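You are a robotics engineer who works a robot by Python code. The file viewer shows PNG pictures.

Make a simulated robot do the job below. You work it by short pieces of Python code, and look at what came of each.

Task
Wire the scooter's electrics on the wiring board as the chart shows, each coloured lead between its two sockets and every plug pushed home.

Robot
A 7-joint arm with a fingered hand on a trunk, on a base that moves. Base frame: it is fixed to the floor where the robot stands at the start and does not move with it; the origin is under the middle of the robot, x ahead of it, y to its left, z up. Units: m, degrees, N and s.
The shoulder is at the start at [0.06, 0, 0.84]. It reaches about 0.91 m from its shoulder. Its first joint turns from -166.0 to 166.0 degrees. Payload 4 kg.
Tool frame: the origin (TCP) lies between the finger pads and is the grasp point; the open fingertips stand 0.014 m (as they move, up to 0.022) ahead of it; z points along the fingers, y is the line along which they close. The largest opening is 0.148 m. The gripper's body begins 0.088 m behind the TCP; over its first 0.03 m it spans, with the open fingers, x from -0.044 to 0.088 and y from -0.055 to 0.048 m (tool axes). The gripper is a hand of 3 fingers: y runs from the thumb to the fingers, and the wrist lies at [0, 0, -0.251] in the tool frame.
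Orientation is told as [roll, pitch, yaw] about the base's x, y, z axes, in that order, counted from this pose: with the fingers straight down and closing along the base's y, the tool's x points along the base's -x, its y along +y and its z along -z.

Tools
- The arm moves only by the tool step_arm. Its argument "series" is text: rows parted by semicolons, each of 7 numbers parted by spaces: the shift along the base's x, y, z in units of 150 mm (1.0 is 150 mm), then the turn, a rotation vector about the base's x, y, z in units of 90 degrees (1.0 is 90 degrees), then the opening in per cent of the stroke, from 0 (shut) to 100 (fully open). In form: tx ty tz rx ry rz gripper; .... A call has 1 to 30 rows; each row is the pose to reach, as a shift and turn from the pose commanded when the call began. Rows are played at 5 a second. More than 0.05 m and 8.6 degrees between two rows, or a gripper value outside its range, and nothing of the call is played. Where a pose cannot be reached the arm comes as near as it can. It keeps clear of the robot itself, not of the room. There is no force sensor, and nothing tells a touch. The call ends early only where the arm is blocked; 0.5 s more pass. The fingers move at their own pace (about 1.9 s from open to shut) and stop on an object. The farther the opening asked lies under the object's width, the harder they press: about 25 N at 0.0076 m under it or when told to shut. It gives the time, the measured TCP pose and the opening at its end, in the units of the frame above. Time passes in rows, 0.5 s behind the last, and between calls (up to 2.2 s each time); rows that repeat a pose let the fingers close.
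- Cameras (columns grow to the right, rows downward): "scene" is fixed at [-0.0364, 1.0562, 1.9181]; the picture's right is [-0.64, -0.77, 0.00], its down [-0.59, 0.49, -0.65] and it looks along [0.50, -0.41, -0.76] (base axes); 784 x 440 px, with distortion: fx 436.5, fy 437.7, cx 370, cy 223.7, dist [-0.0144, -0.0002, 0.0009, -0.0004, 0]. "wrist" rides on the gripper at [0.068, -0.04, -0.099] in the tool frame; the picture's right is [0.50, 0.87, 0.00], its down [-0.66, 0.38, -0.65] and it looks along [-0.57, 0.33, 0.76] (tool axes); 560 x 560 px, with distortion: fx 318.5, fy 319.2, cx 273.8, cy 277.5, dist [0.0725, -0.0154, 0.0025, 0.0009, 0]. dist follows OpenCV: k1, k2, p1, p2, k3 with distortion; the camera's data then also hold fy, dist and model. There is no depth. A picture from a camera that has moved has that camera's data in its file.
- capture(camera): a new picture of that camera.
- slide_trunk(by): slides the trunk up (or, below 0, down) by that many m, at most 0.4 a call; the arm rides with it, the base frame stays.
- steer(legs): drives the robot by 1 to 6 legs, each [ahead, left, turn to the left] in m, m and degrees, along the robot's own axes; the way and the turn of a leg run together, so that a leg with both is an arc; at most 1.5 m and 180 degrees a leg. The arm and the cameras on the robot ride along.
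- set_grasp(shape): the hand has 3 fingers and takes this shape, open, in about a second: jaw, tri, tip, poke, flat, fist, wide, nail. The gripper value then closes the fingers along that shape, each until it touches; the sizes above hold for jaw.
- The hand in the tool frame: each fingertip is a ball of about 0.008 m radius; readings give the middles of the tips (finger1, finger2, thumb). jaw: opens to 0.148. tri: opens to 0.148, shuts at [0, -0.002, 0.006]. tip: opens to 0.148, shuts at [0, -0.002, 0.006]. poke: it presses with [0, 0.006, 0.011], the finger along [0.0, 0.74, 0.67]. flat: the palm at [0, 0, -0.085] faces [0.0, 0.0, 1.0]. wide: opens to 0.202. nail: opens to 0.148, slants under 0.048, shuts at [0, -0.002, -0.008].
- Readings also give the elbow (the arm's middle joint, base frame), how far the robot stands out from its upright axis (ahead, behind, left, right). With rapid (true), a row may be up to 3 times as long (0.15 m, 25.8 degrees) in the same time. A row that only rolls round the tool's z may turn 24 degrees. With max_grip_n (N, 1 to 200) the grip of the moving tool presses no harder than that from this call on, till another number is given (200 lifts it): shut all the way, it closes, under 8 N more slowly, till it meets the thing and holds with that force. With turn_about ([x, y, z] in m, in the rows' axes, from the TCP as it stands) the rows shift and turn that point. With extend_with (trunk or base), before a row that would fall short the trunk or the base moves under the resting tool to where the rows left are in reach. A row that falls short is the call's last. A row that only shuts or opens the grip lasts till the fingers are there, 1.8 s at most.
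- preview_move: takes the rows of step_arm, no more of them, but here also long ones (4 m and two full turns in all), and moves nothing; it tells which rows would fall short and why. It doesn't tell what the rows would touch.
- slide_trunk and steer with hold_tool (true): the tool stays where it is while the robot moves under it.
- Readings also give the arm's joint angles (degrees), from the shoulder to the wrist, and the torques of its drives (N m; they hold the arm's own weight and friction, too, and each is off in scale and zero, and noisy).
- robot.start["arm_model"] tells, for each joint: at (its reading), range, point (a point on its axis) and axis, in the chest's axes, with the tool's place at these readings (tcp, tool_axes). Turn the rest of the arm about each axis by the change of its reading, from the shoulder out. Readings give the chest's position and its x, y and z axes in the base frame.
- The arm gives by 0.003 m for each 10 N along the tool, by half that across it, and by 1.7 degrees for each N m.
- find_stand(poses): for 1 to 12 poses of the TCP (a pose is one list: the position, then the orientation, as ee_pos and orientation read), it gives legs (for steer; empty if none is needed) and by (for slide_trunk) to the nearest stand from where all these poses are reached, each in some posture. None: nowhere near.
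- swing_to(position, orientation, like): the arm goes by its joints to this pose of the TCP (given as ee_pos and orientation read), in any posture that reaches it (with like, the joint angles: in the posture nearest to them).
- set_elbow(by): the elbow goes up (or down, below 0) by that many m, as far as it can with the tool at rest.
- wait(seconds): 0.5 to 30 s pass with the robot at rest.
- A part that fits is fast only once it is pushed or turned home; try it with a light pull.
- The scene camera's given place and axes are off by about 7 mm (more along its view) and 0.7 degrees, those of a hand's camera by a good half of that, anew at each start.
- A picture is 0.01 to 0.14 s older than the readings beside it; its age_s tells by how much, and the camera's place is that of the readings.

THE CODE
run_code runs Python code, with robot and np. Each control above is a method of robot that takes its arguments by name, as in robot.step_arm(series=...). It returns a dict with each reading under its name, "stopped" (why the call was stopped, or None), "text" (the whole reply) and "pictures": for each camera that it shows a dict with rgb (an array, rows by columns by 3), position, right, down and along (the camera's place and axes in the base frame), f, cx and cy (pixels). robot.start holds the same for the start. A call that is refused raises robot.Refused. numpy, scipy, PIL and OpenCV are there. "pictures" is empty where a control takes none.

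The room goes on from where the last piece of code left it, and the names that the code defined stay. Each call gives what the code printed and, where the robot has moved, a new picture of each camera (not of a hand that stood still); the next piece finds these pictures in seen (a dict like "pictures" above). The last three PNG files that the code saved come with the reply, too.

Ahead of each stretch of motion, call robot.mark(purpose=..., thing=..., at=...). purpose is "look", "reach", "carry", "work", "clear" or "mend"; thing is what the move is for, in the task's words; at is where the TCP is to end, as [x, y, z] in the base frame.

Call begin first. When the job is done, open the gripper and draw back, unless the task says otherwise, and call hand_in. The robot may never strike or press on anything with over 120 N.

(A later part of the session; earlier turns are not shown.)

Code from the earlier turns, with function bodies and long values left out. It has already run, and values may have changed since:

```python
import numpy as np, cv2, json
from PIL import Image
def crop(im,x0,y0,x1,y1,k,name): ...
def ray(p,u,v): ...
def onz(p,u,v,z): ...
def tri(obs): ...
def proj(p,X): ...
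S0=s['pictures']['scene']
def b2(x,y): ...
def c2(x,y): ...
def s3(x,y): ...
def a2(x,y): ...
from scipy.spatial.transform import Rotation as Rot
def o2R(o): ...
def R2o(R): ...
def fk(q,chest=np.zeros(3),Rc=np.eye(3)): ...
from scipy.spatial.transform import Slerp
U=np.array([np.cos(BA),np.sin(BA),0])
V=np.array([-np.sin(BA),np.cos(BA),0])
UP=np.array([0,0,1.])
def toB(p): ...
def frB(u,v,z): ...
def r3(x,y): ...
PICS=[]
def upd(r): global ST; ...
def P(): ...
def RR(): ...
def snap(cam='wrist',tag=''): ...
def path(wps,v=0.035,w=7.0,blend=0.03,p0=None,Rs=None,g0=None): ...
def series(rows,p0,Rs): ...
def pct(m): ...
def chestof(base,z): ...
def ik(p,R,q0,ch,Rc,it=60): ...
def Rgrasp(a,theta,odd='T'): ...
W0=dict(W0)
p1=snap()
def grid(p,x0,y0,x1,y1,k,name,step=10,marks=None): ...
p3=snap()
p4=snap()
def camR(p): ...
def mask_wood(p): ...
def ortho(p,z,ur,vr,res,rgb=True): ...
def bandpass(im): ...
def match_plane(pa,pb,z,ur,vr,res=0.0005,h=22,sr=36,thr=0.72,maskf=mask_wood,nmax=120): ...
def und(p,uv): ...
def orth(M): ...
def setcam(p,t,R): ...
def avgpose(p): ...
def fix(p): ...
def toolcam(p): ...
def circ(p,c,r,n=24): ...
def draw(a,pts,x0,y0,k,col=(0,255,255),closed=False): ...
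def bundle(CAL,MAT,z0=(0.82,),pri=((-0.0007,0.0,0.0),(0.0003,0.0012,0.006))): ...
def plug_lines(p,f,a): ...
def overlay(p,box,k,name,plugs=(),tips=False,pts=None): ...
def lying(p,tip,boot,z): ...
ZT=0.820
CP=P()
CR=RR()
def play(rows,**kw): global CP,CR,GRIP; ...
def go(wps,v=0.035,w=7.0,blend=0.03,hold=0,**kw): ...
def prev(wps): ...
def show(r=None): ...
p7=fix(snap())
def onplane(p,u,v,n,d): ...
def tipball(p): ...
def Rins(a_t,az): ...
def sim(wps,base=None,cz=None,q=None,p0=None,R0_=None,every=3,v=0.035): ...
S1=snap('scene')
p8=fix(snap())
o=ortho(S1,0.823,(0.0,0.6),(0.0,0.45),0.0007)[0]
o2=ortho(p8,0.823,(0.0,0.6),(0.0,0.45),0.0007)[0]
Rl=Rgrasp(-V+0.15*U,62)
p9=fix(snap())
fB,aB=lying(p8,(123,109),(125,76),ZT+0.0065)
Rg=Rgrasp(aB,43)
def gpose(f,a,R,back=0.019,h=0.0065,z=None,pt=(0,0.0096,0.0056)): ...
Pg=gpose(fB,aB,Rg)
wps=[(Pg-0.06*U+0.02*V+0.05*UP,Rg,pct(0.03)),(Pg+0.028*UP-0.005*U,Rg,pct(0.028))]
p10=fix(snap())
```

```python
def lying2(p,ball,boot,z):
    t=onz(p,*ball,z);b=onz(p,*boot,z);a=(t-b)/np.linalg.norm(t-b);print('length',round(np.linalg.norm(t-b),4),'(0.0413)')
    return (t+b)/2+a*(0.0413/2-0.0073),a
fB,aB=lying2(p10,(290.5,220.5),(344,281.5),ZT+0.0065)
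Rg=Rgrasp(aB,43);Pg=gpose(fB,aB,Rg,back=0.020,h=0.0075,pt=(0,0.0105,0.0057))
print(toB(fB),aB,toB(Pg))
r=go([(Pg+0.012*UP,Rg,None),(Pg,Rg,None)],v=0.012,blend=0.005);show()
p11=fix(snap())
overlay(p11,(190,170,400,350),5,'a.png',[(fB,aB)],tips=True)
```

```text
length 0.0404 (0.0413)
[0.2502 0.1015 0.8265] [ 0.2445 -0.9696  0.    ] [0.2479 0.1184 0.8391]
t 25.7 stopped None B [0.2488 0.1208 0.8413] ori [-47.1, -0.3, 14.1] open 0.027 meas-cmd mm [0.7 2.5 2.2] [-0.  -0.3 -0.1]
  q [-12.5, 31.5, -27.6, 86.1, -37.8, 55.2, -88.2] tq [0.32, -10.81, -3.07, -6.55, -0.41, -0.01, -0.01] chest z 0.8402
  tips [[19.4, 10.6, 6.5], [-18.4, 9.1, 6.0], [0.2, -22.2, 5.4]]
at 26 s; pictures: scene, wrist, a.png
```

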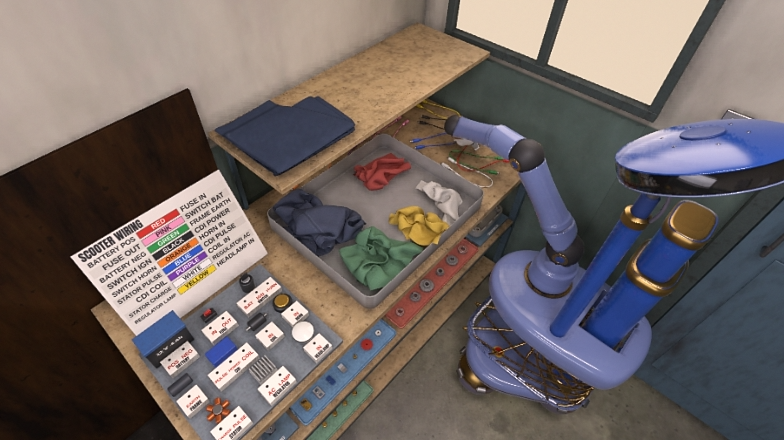

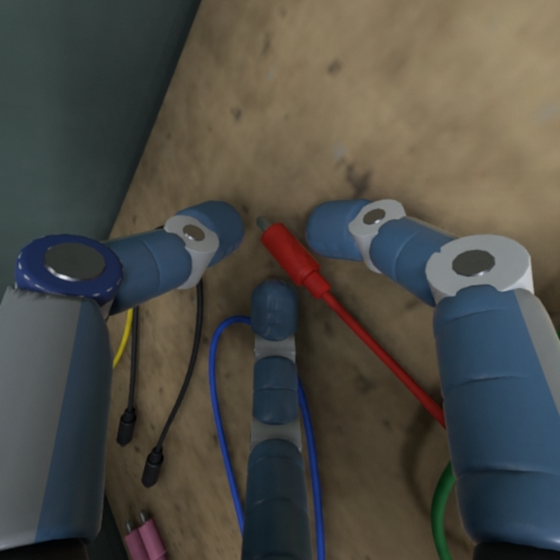

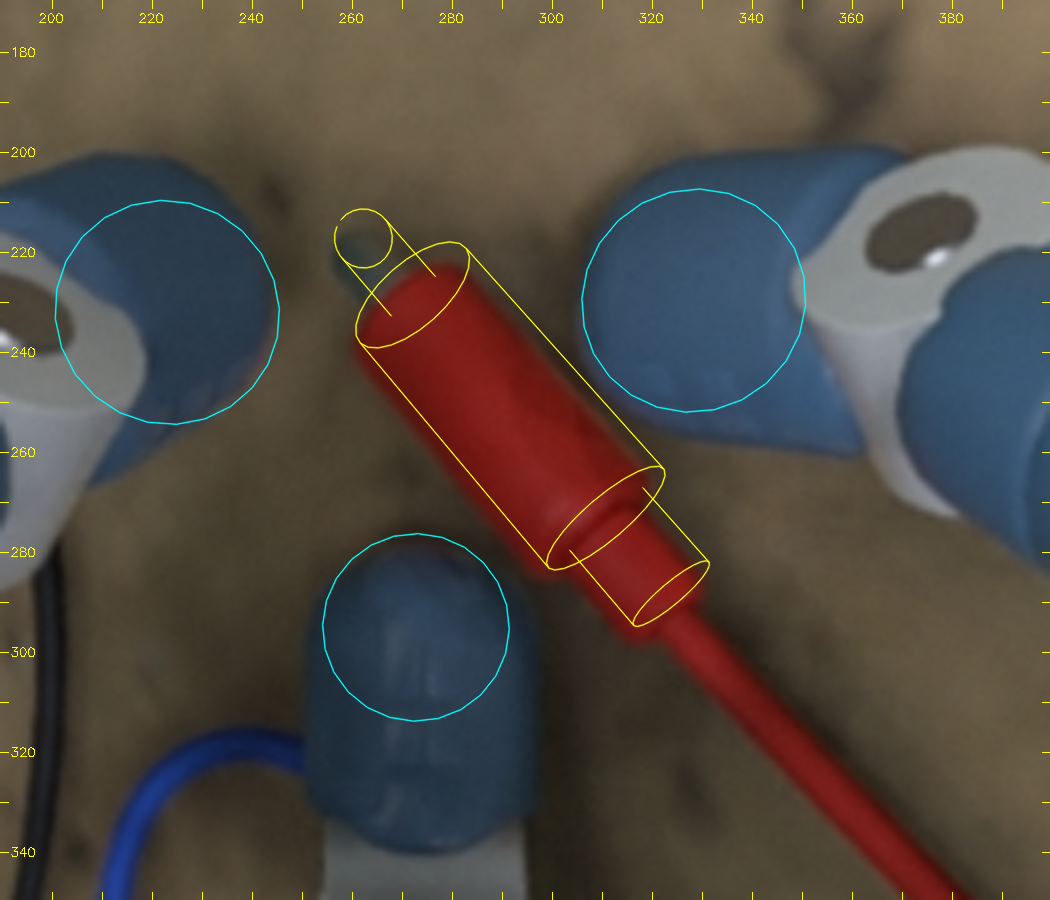

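```python
c0=CP.copy()
r=play([(c0-0.0007*UP,CR,pct(0.021)),(c0-0.0015*UP,CR,pct(0.015)),(c0-0.002*UP,CR,pct(0.010)),(c0-0.002*UP,CR,pct(0.010))]);show()
p12=fix(snap())
overlay(p12,(190,170,400,350),5,'a.png',[(fB,aB)],tips=True)
```

```text
t 27.5 stopped None B [0.249  0.1197 0.8392] ori [-46.9, -0.3, 14.1] open 0.0197 meas-cmd mm [1.  1.4 2.1] [ 0.2 -0.3 -0.1]
  q [-12.5, 31.6, -27.6, 86.2, -37.8, 55.0, -88.0] tq [0.37, -10.67, -3.17, -7.11, -0.43, 0.08, -0.02] chest z 0.8402
  tips [[10.8, 1.2, 1.7], [-9.6, -0.2, 0.6], [0.5, -4.7, -0.7]]
at 28 s; pictures: scene, wrist, a.png
```

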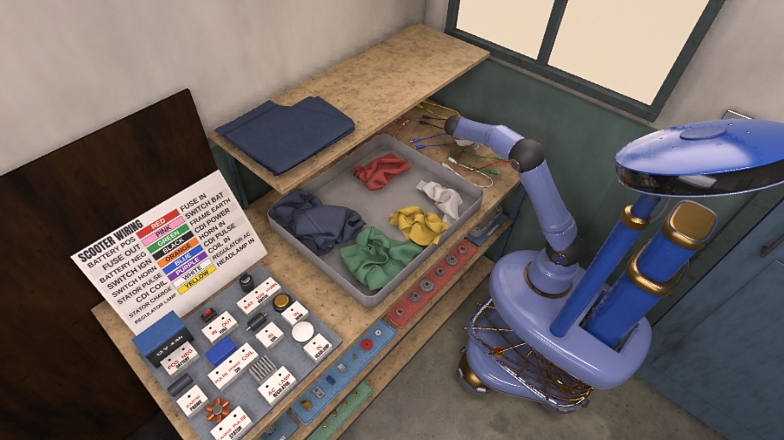

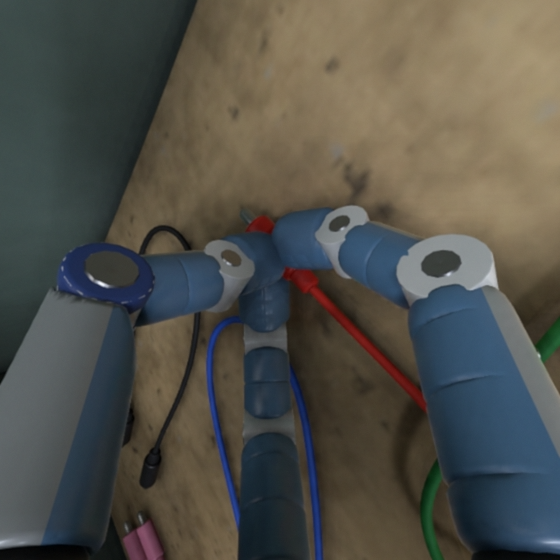

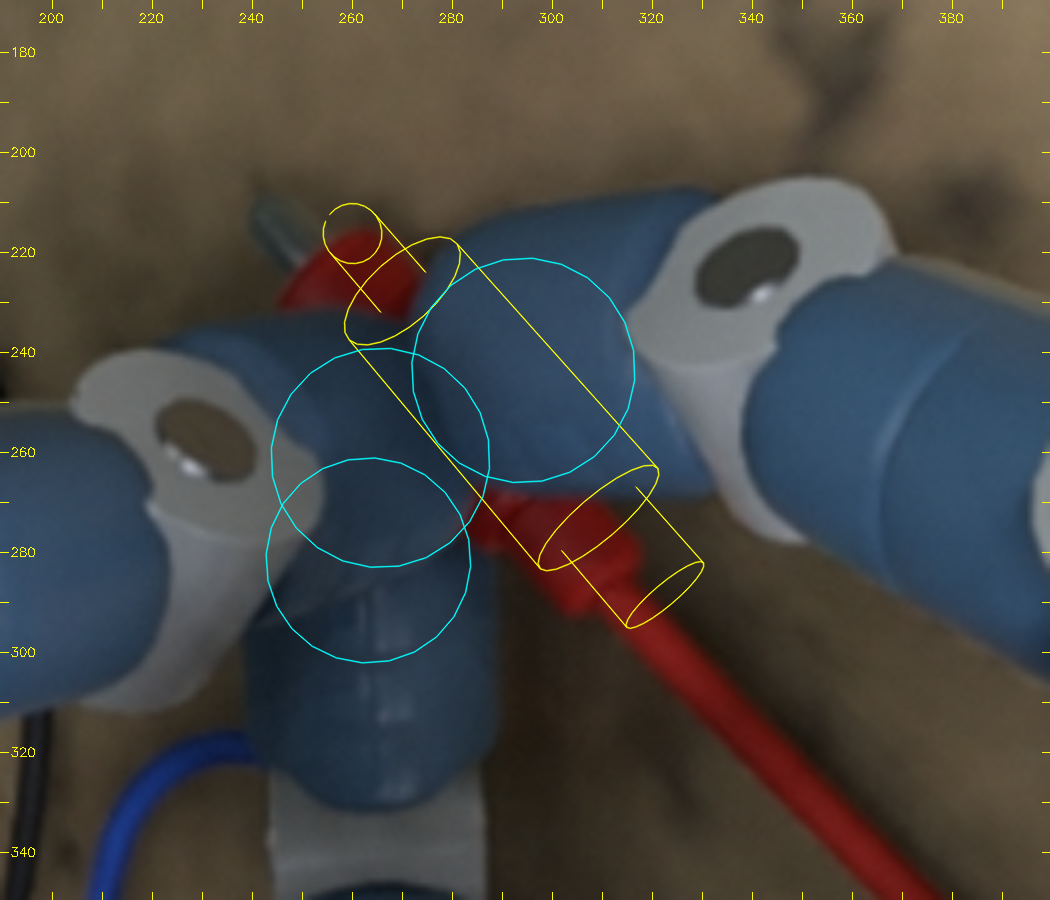

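```python
def inhand(p,ball,boot,x=None):
    TC=toolcam(p);tips=p['tips'];x=(tips[0,0]+tips[1,0])/2 if x is None else x
    t=onplane(TC,*ball,[1,0,0],x);b=onplane(TC,*boot,[1,0,0],x);L=np.linalg.norm(t-b);a=(t-b)/L;f=t-0.0073*a
    print('len',round(L*1e3,1),'f',f*1e3,'a',a,'theta',round(np.degrees(np.arccos(a[2])),1))
    n=np.array([0,a[2],-a[1]])
    for nm,q in zip(['F1','F2','T'],tips):
        d=q-f;print('  ',nm,'along %.1f  above %.1f  side %.1f  dist %.1f'%(d@a*1e3,-d@n*1e3,d[0]*1e3,np.linalg.norm(d-a*(d@a))*1e3))
    return f,a
f_,a_=inhand(p12,(245.5,215.5),(311,287))
inhand(p7,(257,220.5),(320.5,290))
overlay(toolcam(p12),(200,190,360,320),7,'a.png',[(f_,a_)])
print(toB(p12['P']+p12['R']@f_))
CAL=[W0,p1,p3,p4]+[PICS[i] for i in range(len(PICS)) if PICS[i]['cam']=='wrist'][5:]
print(len(CAL),[ (i,p['cam']) for i,p in enumerate(PICS)])
```

```text
len 40.4 f [ 0.6    -9.354  18.5036] a [ 0.     -0.7318  0.6815] theta 47.0
   F1 along -19.2  above 5.1  side 10.2  dist 11.4
   F2 along -18.9  above 6.9  side -10.2  dist 12.3
   T along -16.5  above 10.9  side -0.1  dist 10.9
len 40.0 f [ 0.     -3.8054 20.1366] a [ 0.     -0.7239  0.6899] theta 46.4
   F1 along -16.2  above 5.5  side 10.0  dist 11.4
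   F2 along -17.0  above 5.2  side -10.0  dist 11.3
   T along -11.9  above 12.2  side 0.2  dist 12.2
[0.2512 0.1001 0.8329]
13 [(0, 'wrist'), (1, 'wrist'), (2, 'wrist'), (3, 'wrist'), (4, 'wrist'), (5, 'wrist'), (6, 'wrist'), (7, 'wrist'), (8, 'wrist'), (9, 'scene'), (10, 'scene'), (11, 'wrist'), (12, 'wrist'), (13, 'wrist'), (14, 'wrist'), (15, 'wrist')]
at 28 s; pictures: a.png
```

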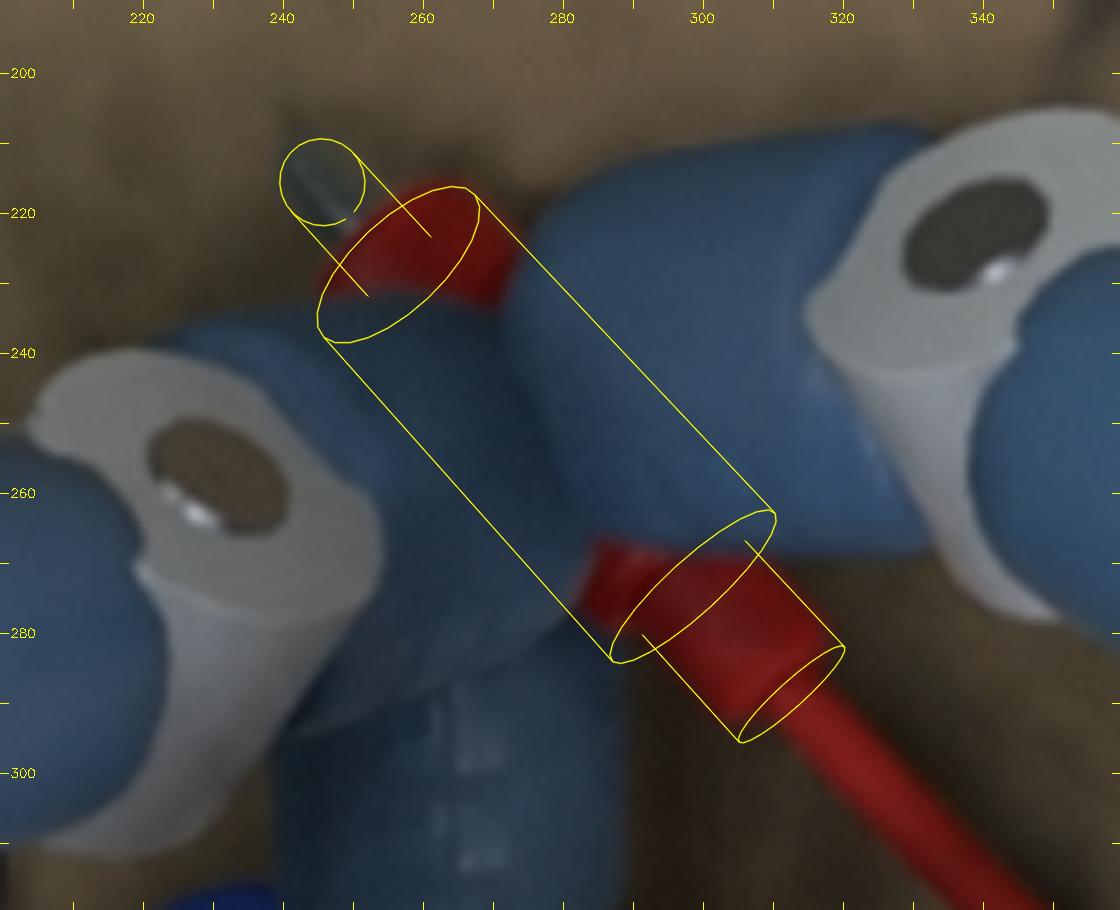

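```python
robot.mark(purpose='carry',thing='red lead, first plug to its socket',at=frB(0.283,1.275,0.87).tolist())
r=go([(CP+0.025*UP-0.01*U,None,None),(frB(0.16,0.10,0.96),None,None)],v=0.02);show()
p13=fix(snap())
overlay(toolcam(p13),(200,190,360,320),5,'a.png',[(f_,a_)])
S1=snap('scene');grid(S1,400,60,560,220,5,'b.png')
```

```text
t 29.9 stopped None B [0.1586 0.1017 0.9608] ori [-46.9, -0.3, 14.1] open 0.0198 meas-cmd mm [-1.6  1.5  0.8] [ 0.2 -0.3 -0.1]
  q [-14.1, 11.2, -29.1, 92.1, -42.2, 64.3, -97.4] tq [0.15, -6.94, -1.28, -7.6, -0.55, 0.0, 0.03] chest z 0.8401
  tips [[10.8, 1.2, 1.7], [-9.6, -0.2, 0.6], [0.5, -4.7, -0.7]]
at 30 s; pictures: scene, wrist, a.png, b.png
```

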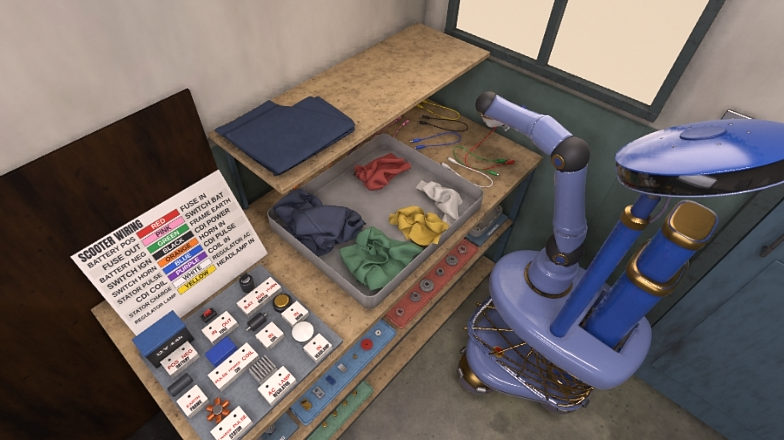

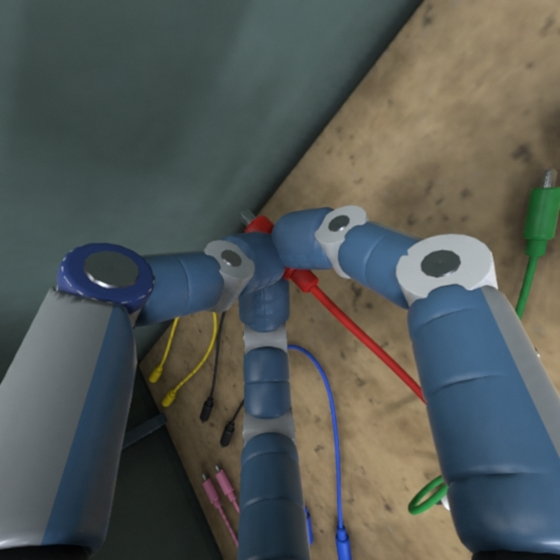

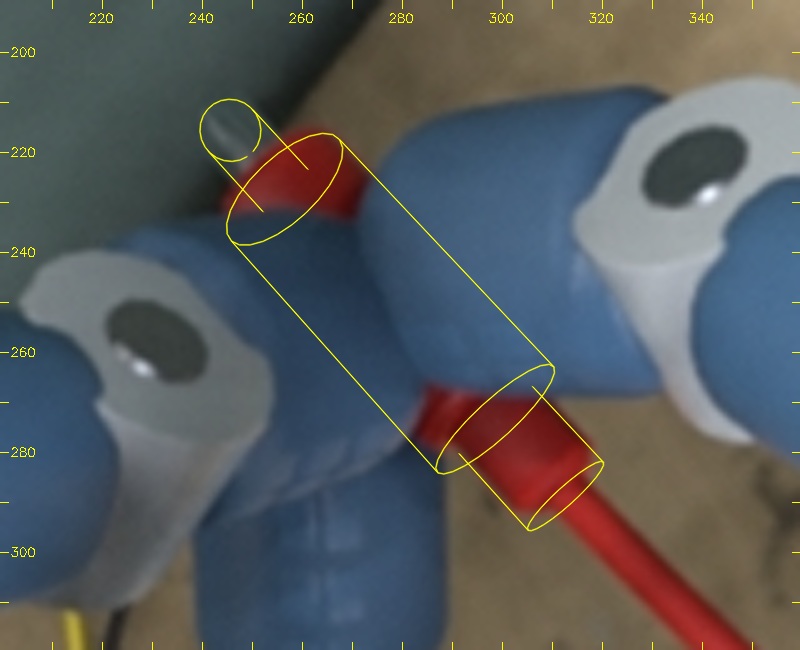

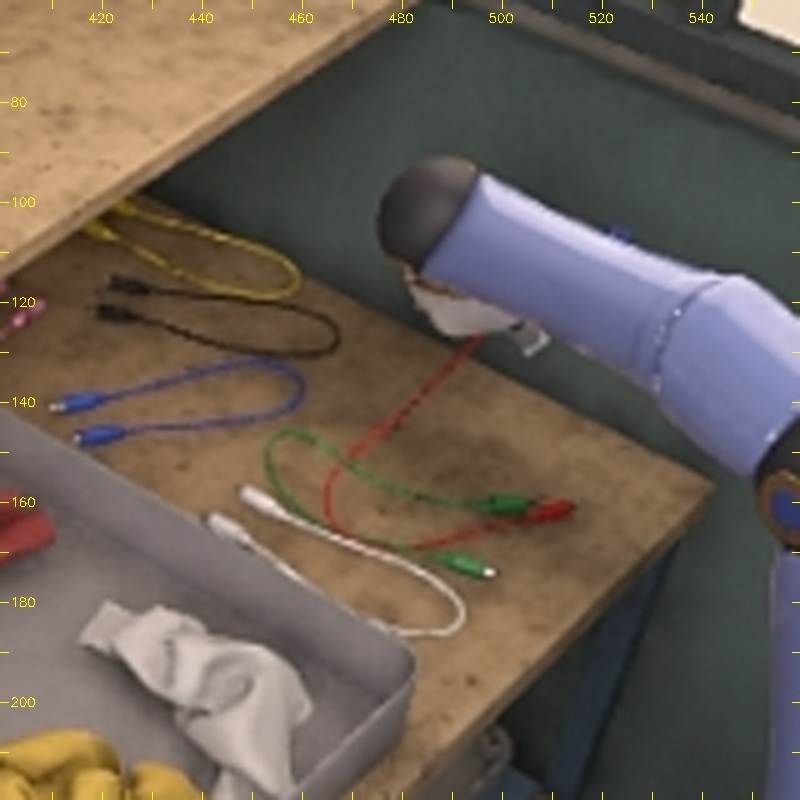

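```python
Ri=Rins(a_,180)
Rm=Slerp([0,1],Rot.from_matrix([CR,Ri]))(0.4).as_matrix()
wps=[(frB(0.09,0.15,1.12),Rm,None)]
qq=sim(wps,every=4)
r=go(wps,v=0.02,w=5);show()
p14=fix(snap())
overlay(toolcam(p14),(200,190,360,320),5,'a.png',[(f_,a_)])
S1=snap('scene');grid(S1,400,60,560,220,5,'b.png')
```

```text
0 [0.157 0.102 0.966] [-14.  11. -29.  91. -41.  66. -97.] e 0.0 elb [-0.18  0.37  1.16] wr [0.133 0.28  1.14 ]
4 [0.125 0.125 1.04 ] [-12.   6. -30.  77. -26.  80. -95.] e 0.0 elb [-0.21  0.36  1.17] wr [0.095 0.261 1.248]
8 [0.093 0.148 1.114] [ -8.   5. -33.  61. -11.  95. -87.] e 0.0 elb [-0.21  0.35  1.17] wr [0.041 0.238 1.342]
9 [0.09 0.15 1.12] [ -7.   5. -33.  59. -10.  96. -87.] e 0.0 elb [-0.21  0.35  1.17] wr [0.036 0.236 1.349]
t 33.5 stopped None B [0.0916 0.1514 1.1205] ori [-10.8, -21.3, -23.6] open 0.0198 meas-cmd mm [1.4 1.6 0.5] [ 0.3 -0.1 -0.2]
  q [-5.6, 6.0, -31.9, 58.0, -9.2, 96.4, -86.7] tq [0.56, -5.51, -0.35, -6.51, -0.09, -0.43, -0.02] chest z 0.8401
  tips [[11.6, 0.1, 1.1], [-9.5, 0.7, 1.4], [0.5, -4.7, -0.7]]
at 34 s; pictures: scene, wrist, a.png, b.png
```

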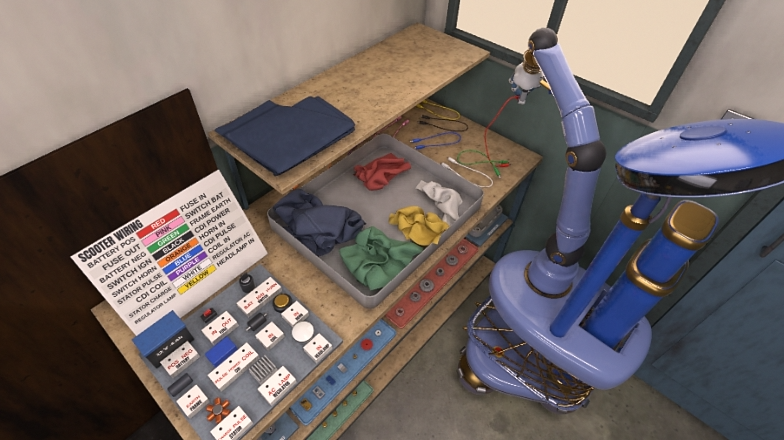

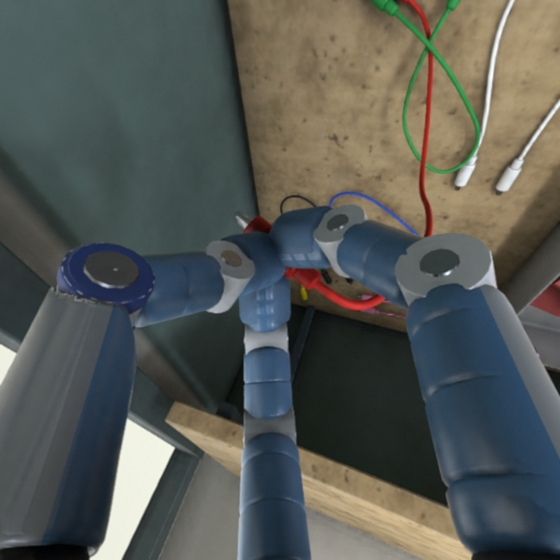

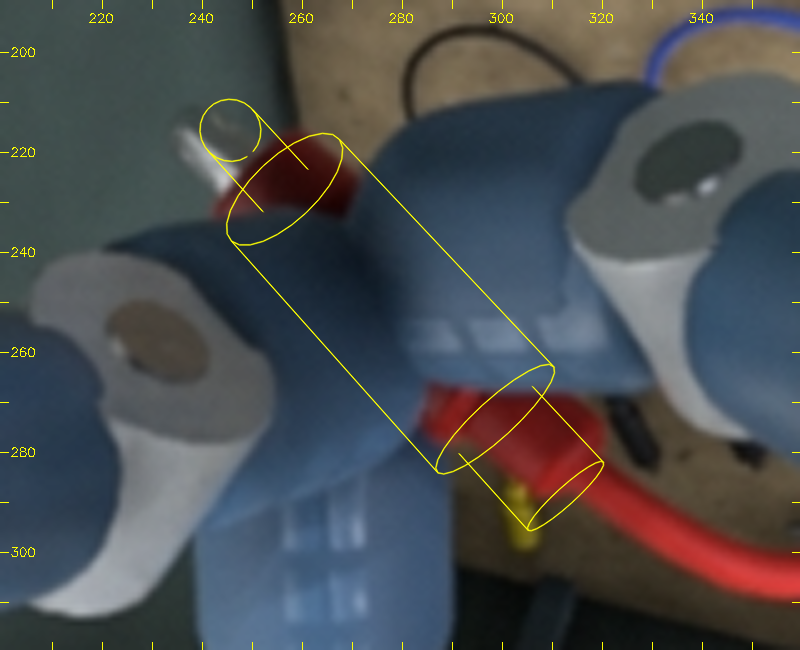

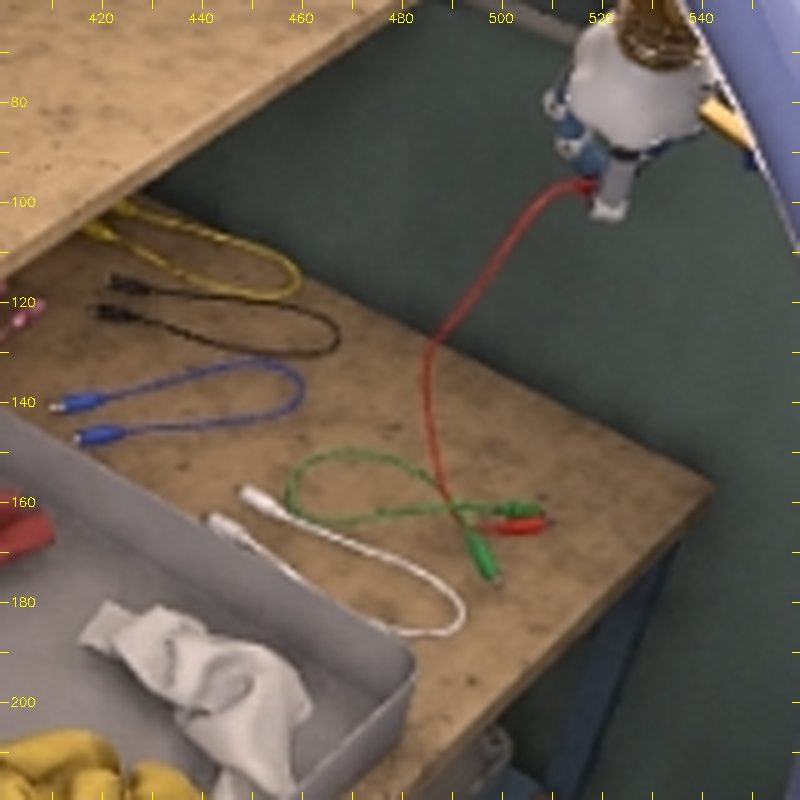

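```python
wps=[(frB(0.08,0.2,1.27),Ri,None)]
qq=sim(wps,every=4);print(prev(wps))
r=go(wps,v=0.02,w=5);show()
p15=fix(snap())
overlay(toolcam(p15),(200,190,360,320),5,'a.png',[(f_,a_)])
S1=snap('scene');grid(S1,420,30,600,210,5,'b.png')
```

```text
0 [0.09  0.151 1.124] [ -5.   6. -32.  58.  -8.  97. -86.] e 0.0 elb [-0.21  0.35  1.17] wr [0.033 0.234 1.354]
4 [0.086 0.168 1.175] [  4.   9. -36.  43.  13. 106. -71.] e 0.0 elb [-0.2   0.33  1.17] wr [-0.011  0.206  1.403]
8 [0.083 0.186 1.229] [ 11.   8. -38.  36.  31. 107. -47.] e 0.0 elb [-0.21  0.32  1.17] wr [-0.065  0.194  1.432]
12 [0.08 0.2  1.27] [  9.   2. -38.  40.  34.  99. -29.] e 0.0 elb [-0.24  0.33  1.18] wr [-0.104  0.2    1.441]
every row is in reach
fingertips at the last pose, as now bent (base frame): [[0.572, -0.04, 1.27], [0.575, -0.061, 1.271], [0.568, -0.052, 1.268]]
t 40.4 stopped None B [0.0794 0.201  1.271 ] ori [46.9, 0.1, -83.5] open 0.0098 meas-cmd mm [-0.7  0.9  1. ] [0.1 0.1 0.1]
  q [11.8, 3.4, -35.5, 38.0, 34.9, 100.4, -28.2] tq [0.4, -4.57, -0.01, -4.12, 0.29, -1.04, -0.03] chest z 0.8401
  tips [[11.7, 5.8, 5.8], [-11.9, 7.4, 6.4], [0.3, -12.4, 5.7]]
at 40 s; pictures: scene, wrist, a.png, b.png
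```

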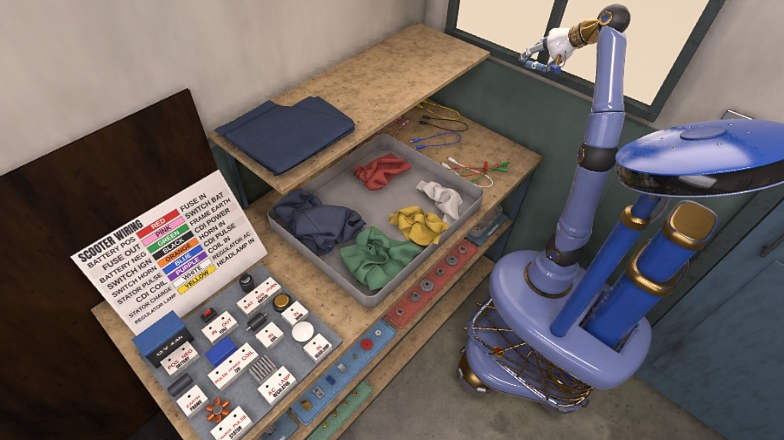

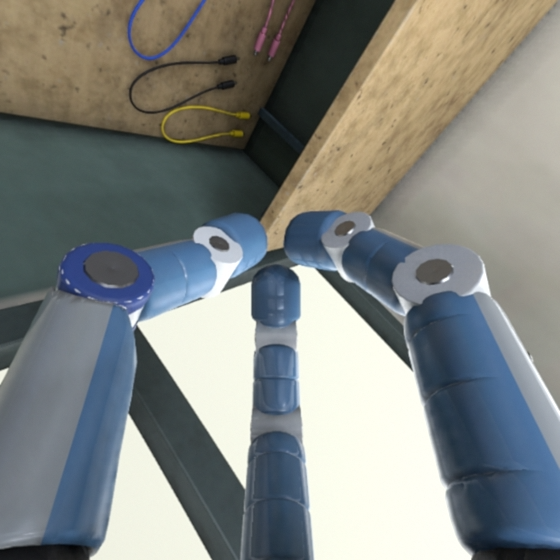

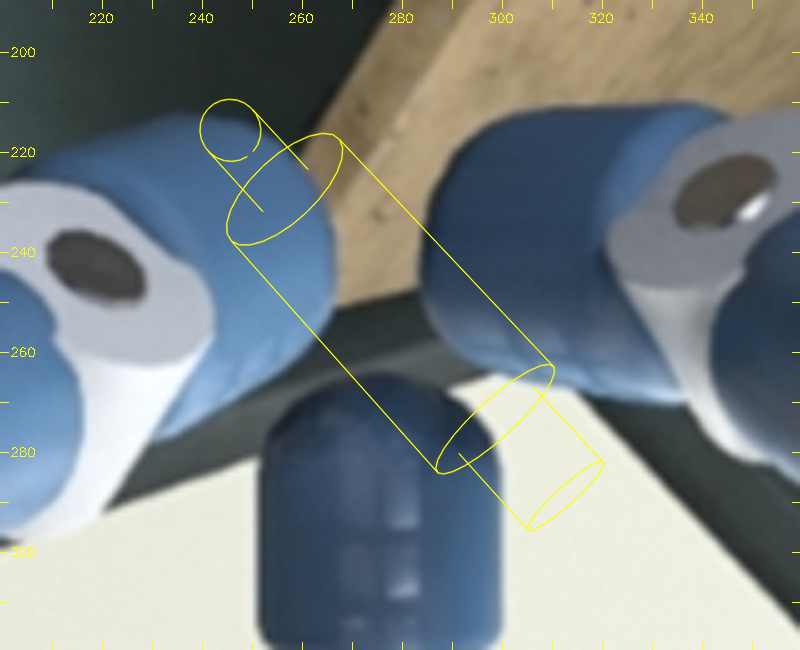

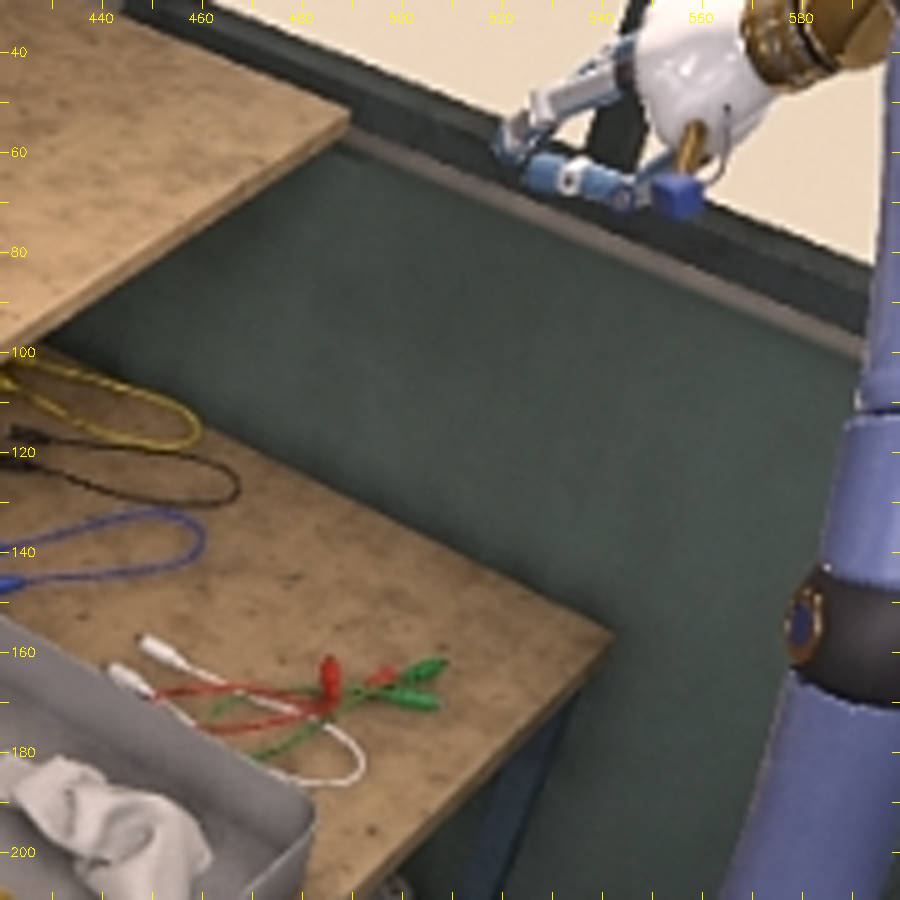

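```python
robot.mark(purpose='mend',thing='red lead, grasp anew after it slipped',at=frB(0.12,0.18,0.84).tolist())
upd(robot.set_grasp(shape='nail'));GRIP=100;show()
Rl=Rgrasp(-V,90)
wps=[(frB(0.17,0.24,0.98),Rl,pct(0.024))]
qq=sim(wps,every=5)
r=go(wps);show()
p16=fix(snap())
grid(p16,0,0,560,560,2,'a.png',step=20)
S1=snap('scene');grid(S1,430,60,570,200,6,'b.png')
```

```text
t 41.3 stopped None B [0.0793 0.2009 1.2709] ori [46.9, 0.1, -83.4] open 0.1406 meas-cmd mm [-0.8  0.8  0.9] [0.1 0.1 0.2]
  q [11.8, 3.3, -35.5, 38.1, 34.9, 100.4, -28.3] tq [0.34, -4.35, -0.04, -4.35, 0.3, -0.9, -0.03] chest z 0.8402
  tips [[70.0, 40.2, 6.6], [-69.5, 40.4, 7.1], [-0.1, -80.6, 7.1]]
0 [0.082 0.201 1.264] [ 11.   2. -35.  41.  33.  99. -31.] e 0.0 elb [-0.24  0.33  1.18] wr [-0.099  0.198  1.437]
5 [0.11  0.213 1.173] [  9.   6. -32.  51.  31. 102. -60.] e 0.0 elb [-0.21  0.33  1.17] wr [-0.022  0.175  1.383]
10 [0.14  0.227 1.077] [  6.  13. -28.  56.  22. 103. -88.] e 0.0 elb [-0.17  0.33  1.16] wr [0.076 0.189 1.316]
15 [0.168 0.239 0.986] [   0.   20.  -24.   61.    9.  100. -110.] e 0.0 elb [-0.13  0.35  1.14] wr [0.165 0.236 1.236]
16 [0.17 0.24 0.98] [  -0.   21.  -23.   61.    8.   99. -111.] e 0.0 elb [-0.12  0.35  1.14] wr [0.17  0.24  1.231]
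t 45.2 stopped None B [0.1706 0.2397 0.9796] ori [0.2, 0.0, 6.1] open 0.0269 meas-cmd mm [ 0.6 -0.3 -0.4] [ 0.2  0.  -0.3]
  q [-1.1, 21.8, -25.7, 60.2, 9.6, 99.9, -111.2] tq [0.23, -9.63, -1.45, -6.54, 0.03, -0.07, 0.04] chest z 0.8402
  tips [[17.2, 9.2, -8.6], [-16.6, 10.7, -9.1], [0.3, -19.3, -8.9]]
at 45 s; pictures: scene, wrist, a.png, b.png
```

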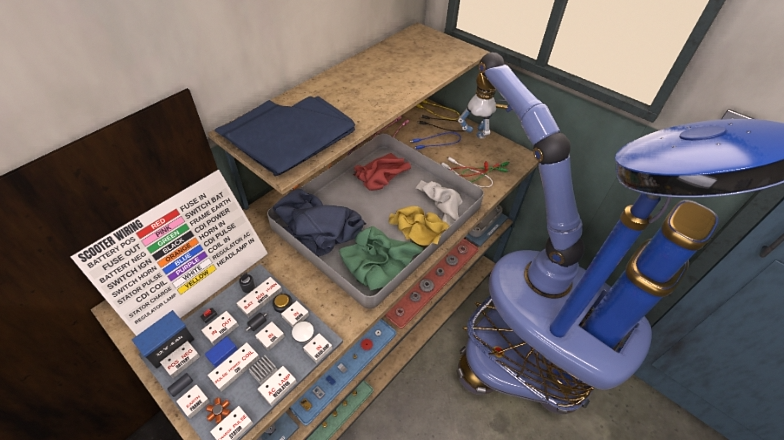

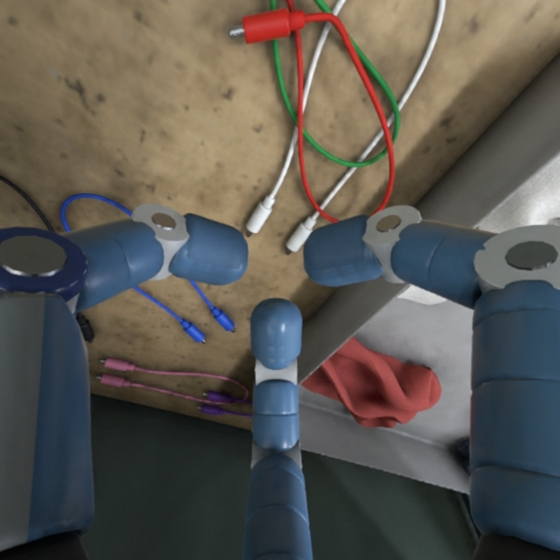

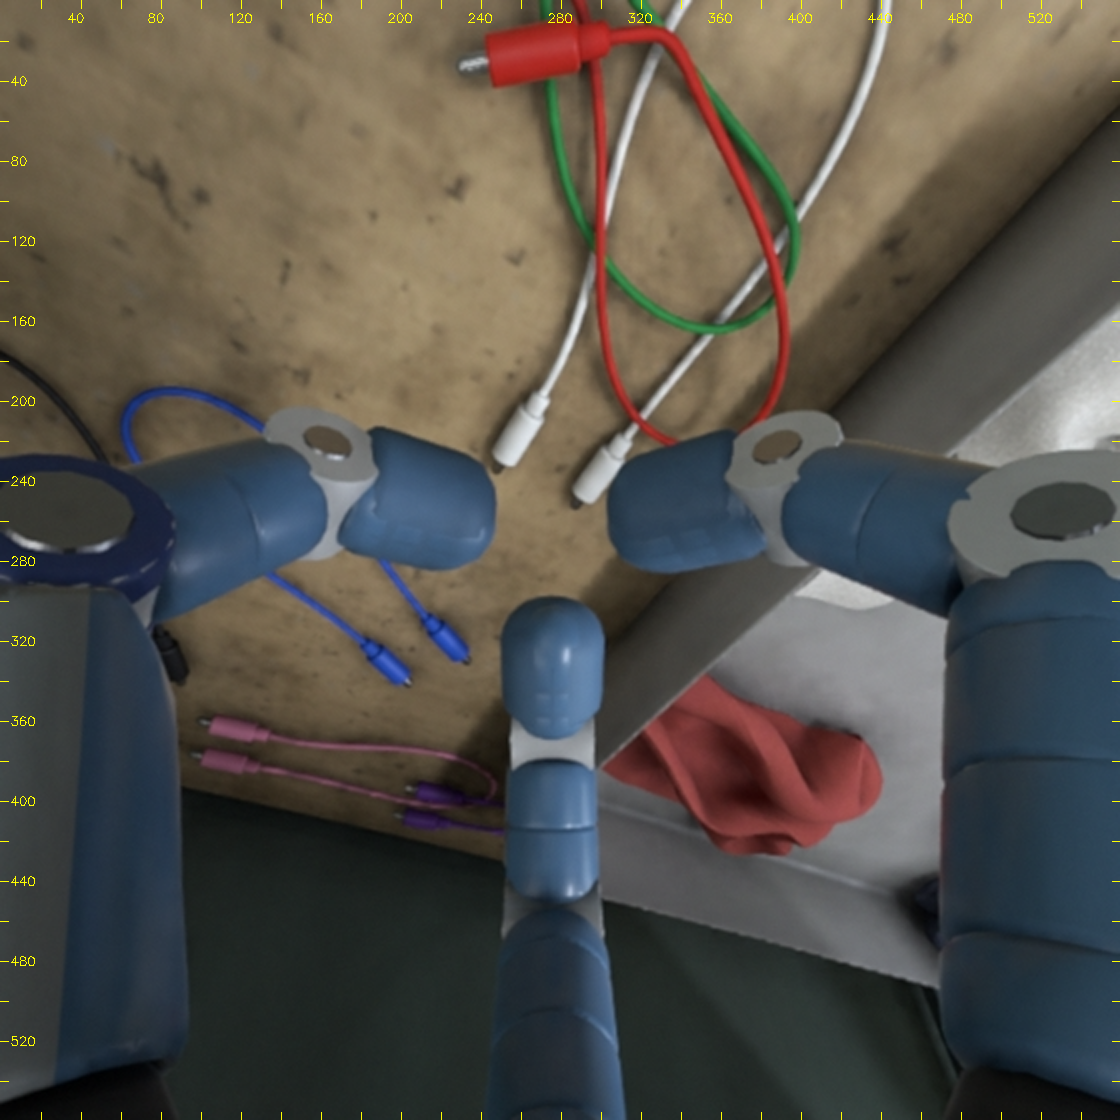

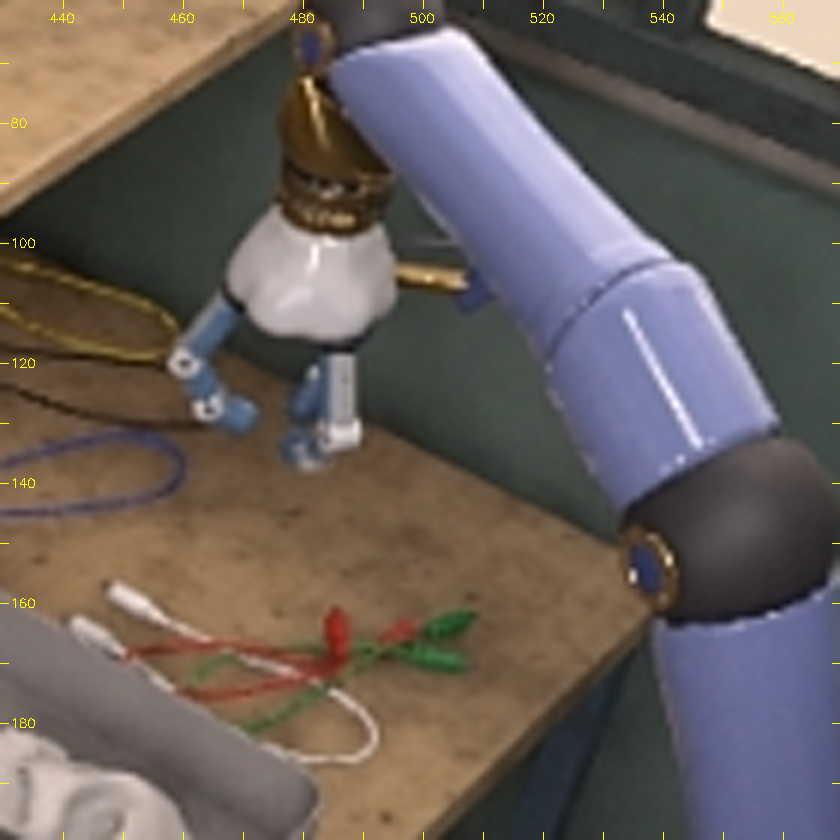

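```python
raw=[p for p in PICS if p['cam']=='wrist']
CAL=[W0,p1,p3,p4,raw[5],raw[9],raw[10],raw[11],raw[14],raw[15],raw[17]]
print([tuple(toB(p['P']).round(2)) for p in CAL])
MAT=[]
for i in range(len(CAL)):
    for j in range(max(0,i-6),i):
        m=match_plane(CAL[i],CAL[j],0.820,(-0.02,0.55),(-0.02,0.4),nmax=30,thr=0.8)
        if len(m)>3: MAT.append((i,j,m,0))
print(len(MAT),sum(len(m[2]) for m in MAT))
xc,Cs=bundle(CAL,MAT);print((xc[7:].reshape(-1,6)*1e3).round(1))
```

```text
[(np.float64(-0.23), np.float64(0.11), np.float64(1.02)), (np.float64(-0.07), np.float64(0.18), np.float64(1.02)), (np.float64(0.07), np.float64(0.16), np.float64(0.95)), (np.float64(0.19), np.float64(0.13), np.float64(0.87)), (np.float64(0.19), np.float64(0.13), np.float64(0.87)), (np.float64(0.06), np.float64(0.24), np.float64(1.24)), (np.float64(0.09), np.float64(0.17), np.float64(0.96)), (np.float64(0.24), np.float64(0.12), np.float64(0.87)), (np.float64(0.16), np.float64(0.1), np.float64(0.96)), (np.float64(0.09), np.float64(0.15), np.float64(1.12)), (np.float64(0.17), np.float64(0.24), np.float64(0.98))]
44 773
dt mm [-0.7281 -0.4115  8.0366] dr deg [0.4422 0.0451 0.0468] z [0.8195] med res 0.1344701772031989
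sd [0.2457 0.3634 0.5836 0.6968 0.8517 1.0236 0.5277]
[[ 0.  -0.2 -0.   0.2  0.   0.3]
 [ 0.1  0.2  0.5  0.2 -0.2 -0.1]
 [-0.3  0.6 -0.3  0.4 -0.4  0. ]
 [ 0.2 -0.1  0.2 -0.9  0.7 -1.1]
 [ 0.2 -0.1  0.2 -0.9  0.7 -1.1]
 [ 0.  -0.1 -0.2 -0.4 -0.9  0. ]
 [ 0.1 -0.2 -0.8  0.8  0.7  0.8]
 [ 0.3  0.7  0.5  0.6 -0.6  0.4]
 [-0.3 -0.9 -0.1 -0.8 -0.4  1.1]
 [-0.3 -0.1  0.  -0.6  0.6 -0.9]
 [-0.1  0.2  0.1  0.8  0.6 -0.3]]
at 45 s; pictures: none, as the robot has not moved
```

```python
DT=xc[:3].copy();DR=Rot.from_rotvec(xc[3:6]).as_matrix();ZT=0.8195
p16=fix(raw[17])
for z in (0.826,0.83,0.835):
    fB,aB=lying2(p16,(234,31.5),(304,18.5),z);print(toB(fB),aB@U,aB@V)
print('scene',toB(onz(S1,485.5,161.5,0.83)),toB(onz(S1,485.5,169,0.83)))
print('tri',tri([(S1,485.5,161.5),(p16,234,31.5)]))
def Racross(a,sgn=1,tilt=0):
    """hand upright, tool x along sgn*a"""
    x=sgn*np.array([a[0],a[1],0]);x/=np.linalg.norm(x);z=-UP
    return np.array([x,np.cross(z,x),z]).T
fB,aB=lying2(p16,(234,31.5),(304,18.5),0.83)
for sg in (1,-1):
    R=Racross(aB,sg);print(sg,R2o(R));sim([(fB+0.06*UP,R,None)],every=50)
```

```text
length 0.0421 (0.0413)
[0.1273 0.196  0.826 ] 0.6099625775090319 -0.7924302202961079
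length 0.0414 (0.0413)
[0.1271 0.1959 0.83  ] 0.609962577509031 -0.7924302202961085
length 0.0406 (0.0413)
[0.1268 0.1958 0.835 ] 0.6099625775090315 -0.7924302202961082
scene [0.1348 0.1874 0.83  ] [0.1117 0.2218 0.83  ]
tri (array([ 0.6252, -0.0559,  0.8332]), [0.0010473028430335698, 0.001047302843033728])
length 0.0414 (0.0413)
1 [  0.       0.     133.9868]
0 [0.169 0.239 0.979] [  -1.   21.  -25.   62.    9.   99. -113.] e 0.0 elb [-0.12  0.35  1.14] wr [0.169 0.239 1.229]
20 [0.127 0.196 0.89 ] [  66.   72.  121.   86.  -70.  115. -172.] e 0.075 elb [-0.12  0.09  0.97] wr [0.129 0.193 1.142]
-1 [  0.       0.     -46.0132]
0 [0.168 0.238 0.977] [  -2.   21.  -26.   63.    9.   99. -110.] e 0.0 elb [-0.13  0.35  1.14] wr [0.168 0.238 1.227]
9 [0.127 0.196 0.89 ] [ -6.  15. -35.  87.   9.  81. -67.] e 0.0 elb [-0.16  0.35  1.16] wr [0.127 0.196 1.141]
at 45 s; pictures: none, as the robot has not moved
```

```python
upd(robot.set_grasp(shape='jaw'));GRIP=pct(0.03)
Rg=Racross(aB,-1)
def across(f,a,R,h=0.002,back=0.013):
    # plug centre lies at tool y=-0.004 when pinched; finger centres (tool z 0.006) h over its axis
    return f-back*a+h*UP-R@np.array([0,-0.004,0.006])
Pg=across(fB,aB,Rg)
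r=go([(Pg+0.04*UP,Rg,pct(0.03))],v=0.02,w=6);show()
p17=fix(snap())
overlay(p17,(150,90,400,310),4,'a.png',[(fB,aB)],tips=True)
```

```text
t 48.8 stopped None B [0.1216 0.2085 0.8803] ori [0.1, 0.2, -45.9] open 0.0321 meas-cmd mm [-0.7 -0.2  2.3] [0.2 0.1 0.1]
  q [-6.5, 13.7, -33.1, 90.1, 7.8, 78.6, -65.4] tq [0.19, -7.45, -1.34, -7.25, -0.03, 0.12, -0.03] chest z 0.8402
  tips [[19.3, 10.6, 5.2], [-18.8, 11.0, 6.1], [0.1, -23.9, 6.1]]
at 49 s; pictures: scene, wrist, a.png
```

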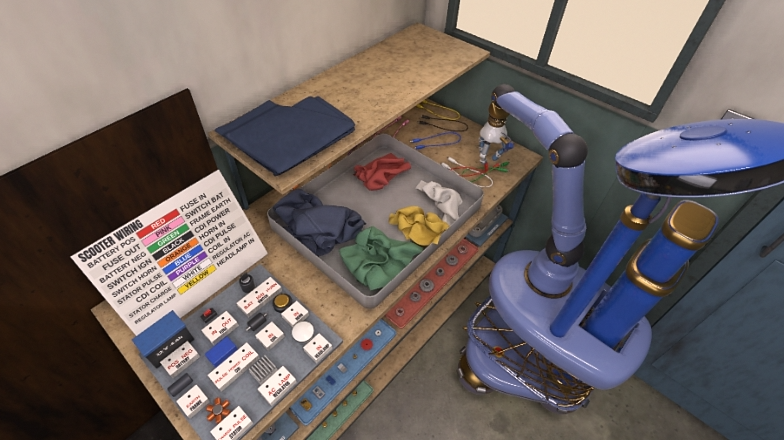

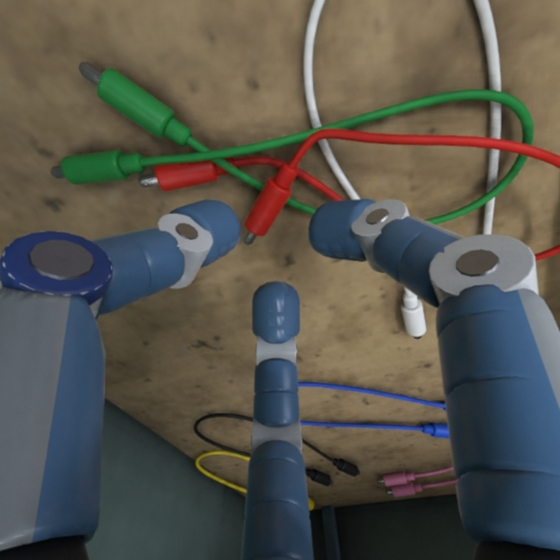

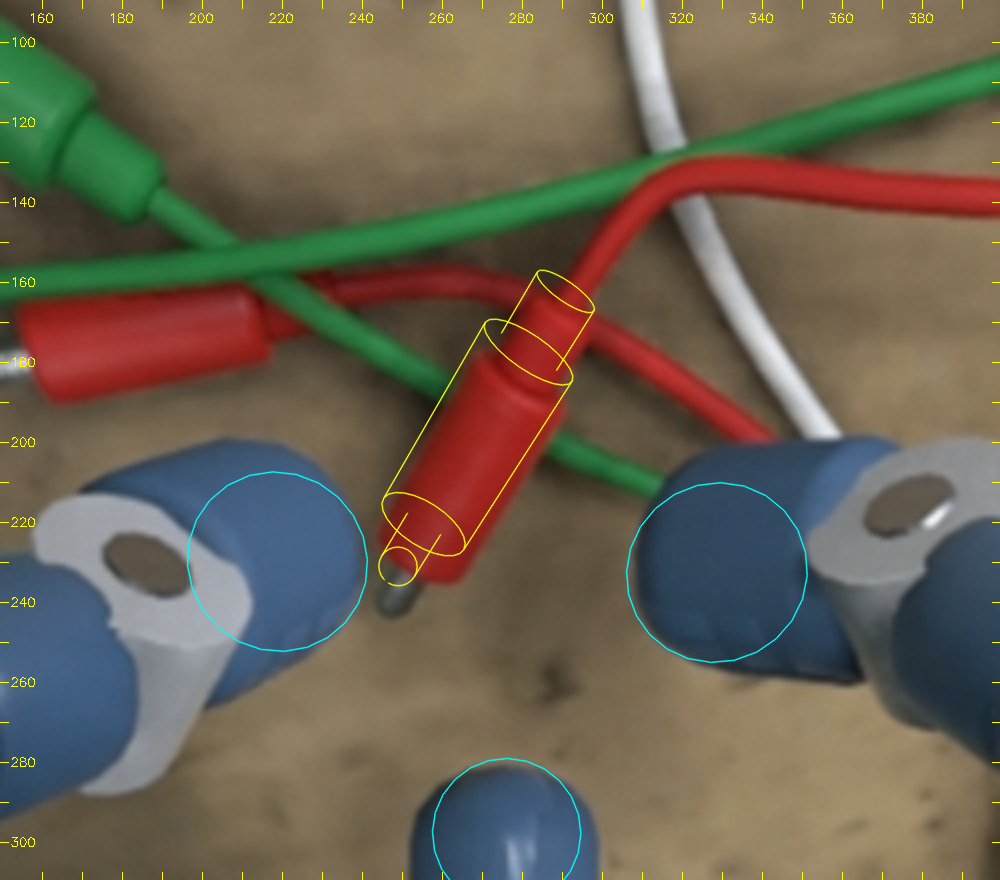

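```python
t,e1=tri([(p16,234,31.5),(p17,248.5,238.5)]);b,e2=tri([(p16,304,18.5),(p17,290,166)])
aB=(t-b)/np.linalg.norm(t-b);fB=t-0.0073*aB
print(toB(t),toB(b),e1,e2,np.linalg.norm(t-b))
Rg=Racross(aB,-1);Pg=across(fB,aB,Rg,h=0.0)
Pg[2]=max(Pg[2],ZT+0.004+0.0135);print(toB(Pg))
r=go([(Pg+0.012*UP,Rg,pct(0.028)),(Pg,Rg,pct(0.028))],v=0.014,blend=0.005);show()
p18=fix(snap())
overlay(p18,(170,150,380,330),5,'a.png',[(fB,aB)],tips=True)
```

```text
[0.1308 0.1906 0.8384] [0.1063 0.2224 0.8342] [0.00014182871831937727, 0.00014182871831945712] [0.00013172388871851527, 0.00013172388871853687] 0.0404045609818107
[0.1216 0.209  0.8423]
t 50.3 stopped None B [0.1213 0.2108 0.8433] ori [0.0, 0.3, -45.9] open 0.0267 meas-cmd mm [-0.6  1.7  1. ] [0.2 0.2 0.1]
  q [-6.4, 14.6, -32.5, 95.5, 8.3, 72.6, -65.7] tq [0.67, -6.95, -1.24, -6.45, -0.03, 0.05, -0.01] chest z 0.8402
  tips [[18.6, 11.6, 6.3], [-18.8, 11.0, 6.1], [0.6, -21.3, 5.8]]
at 50 s; pictures: scene, wrist, a.png
```

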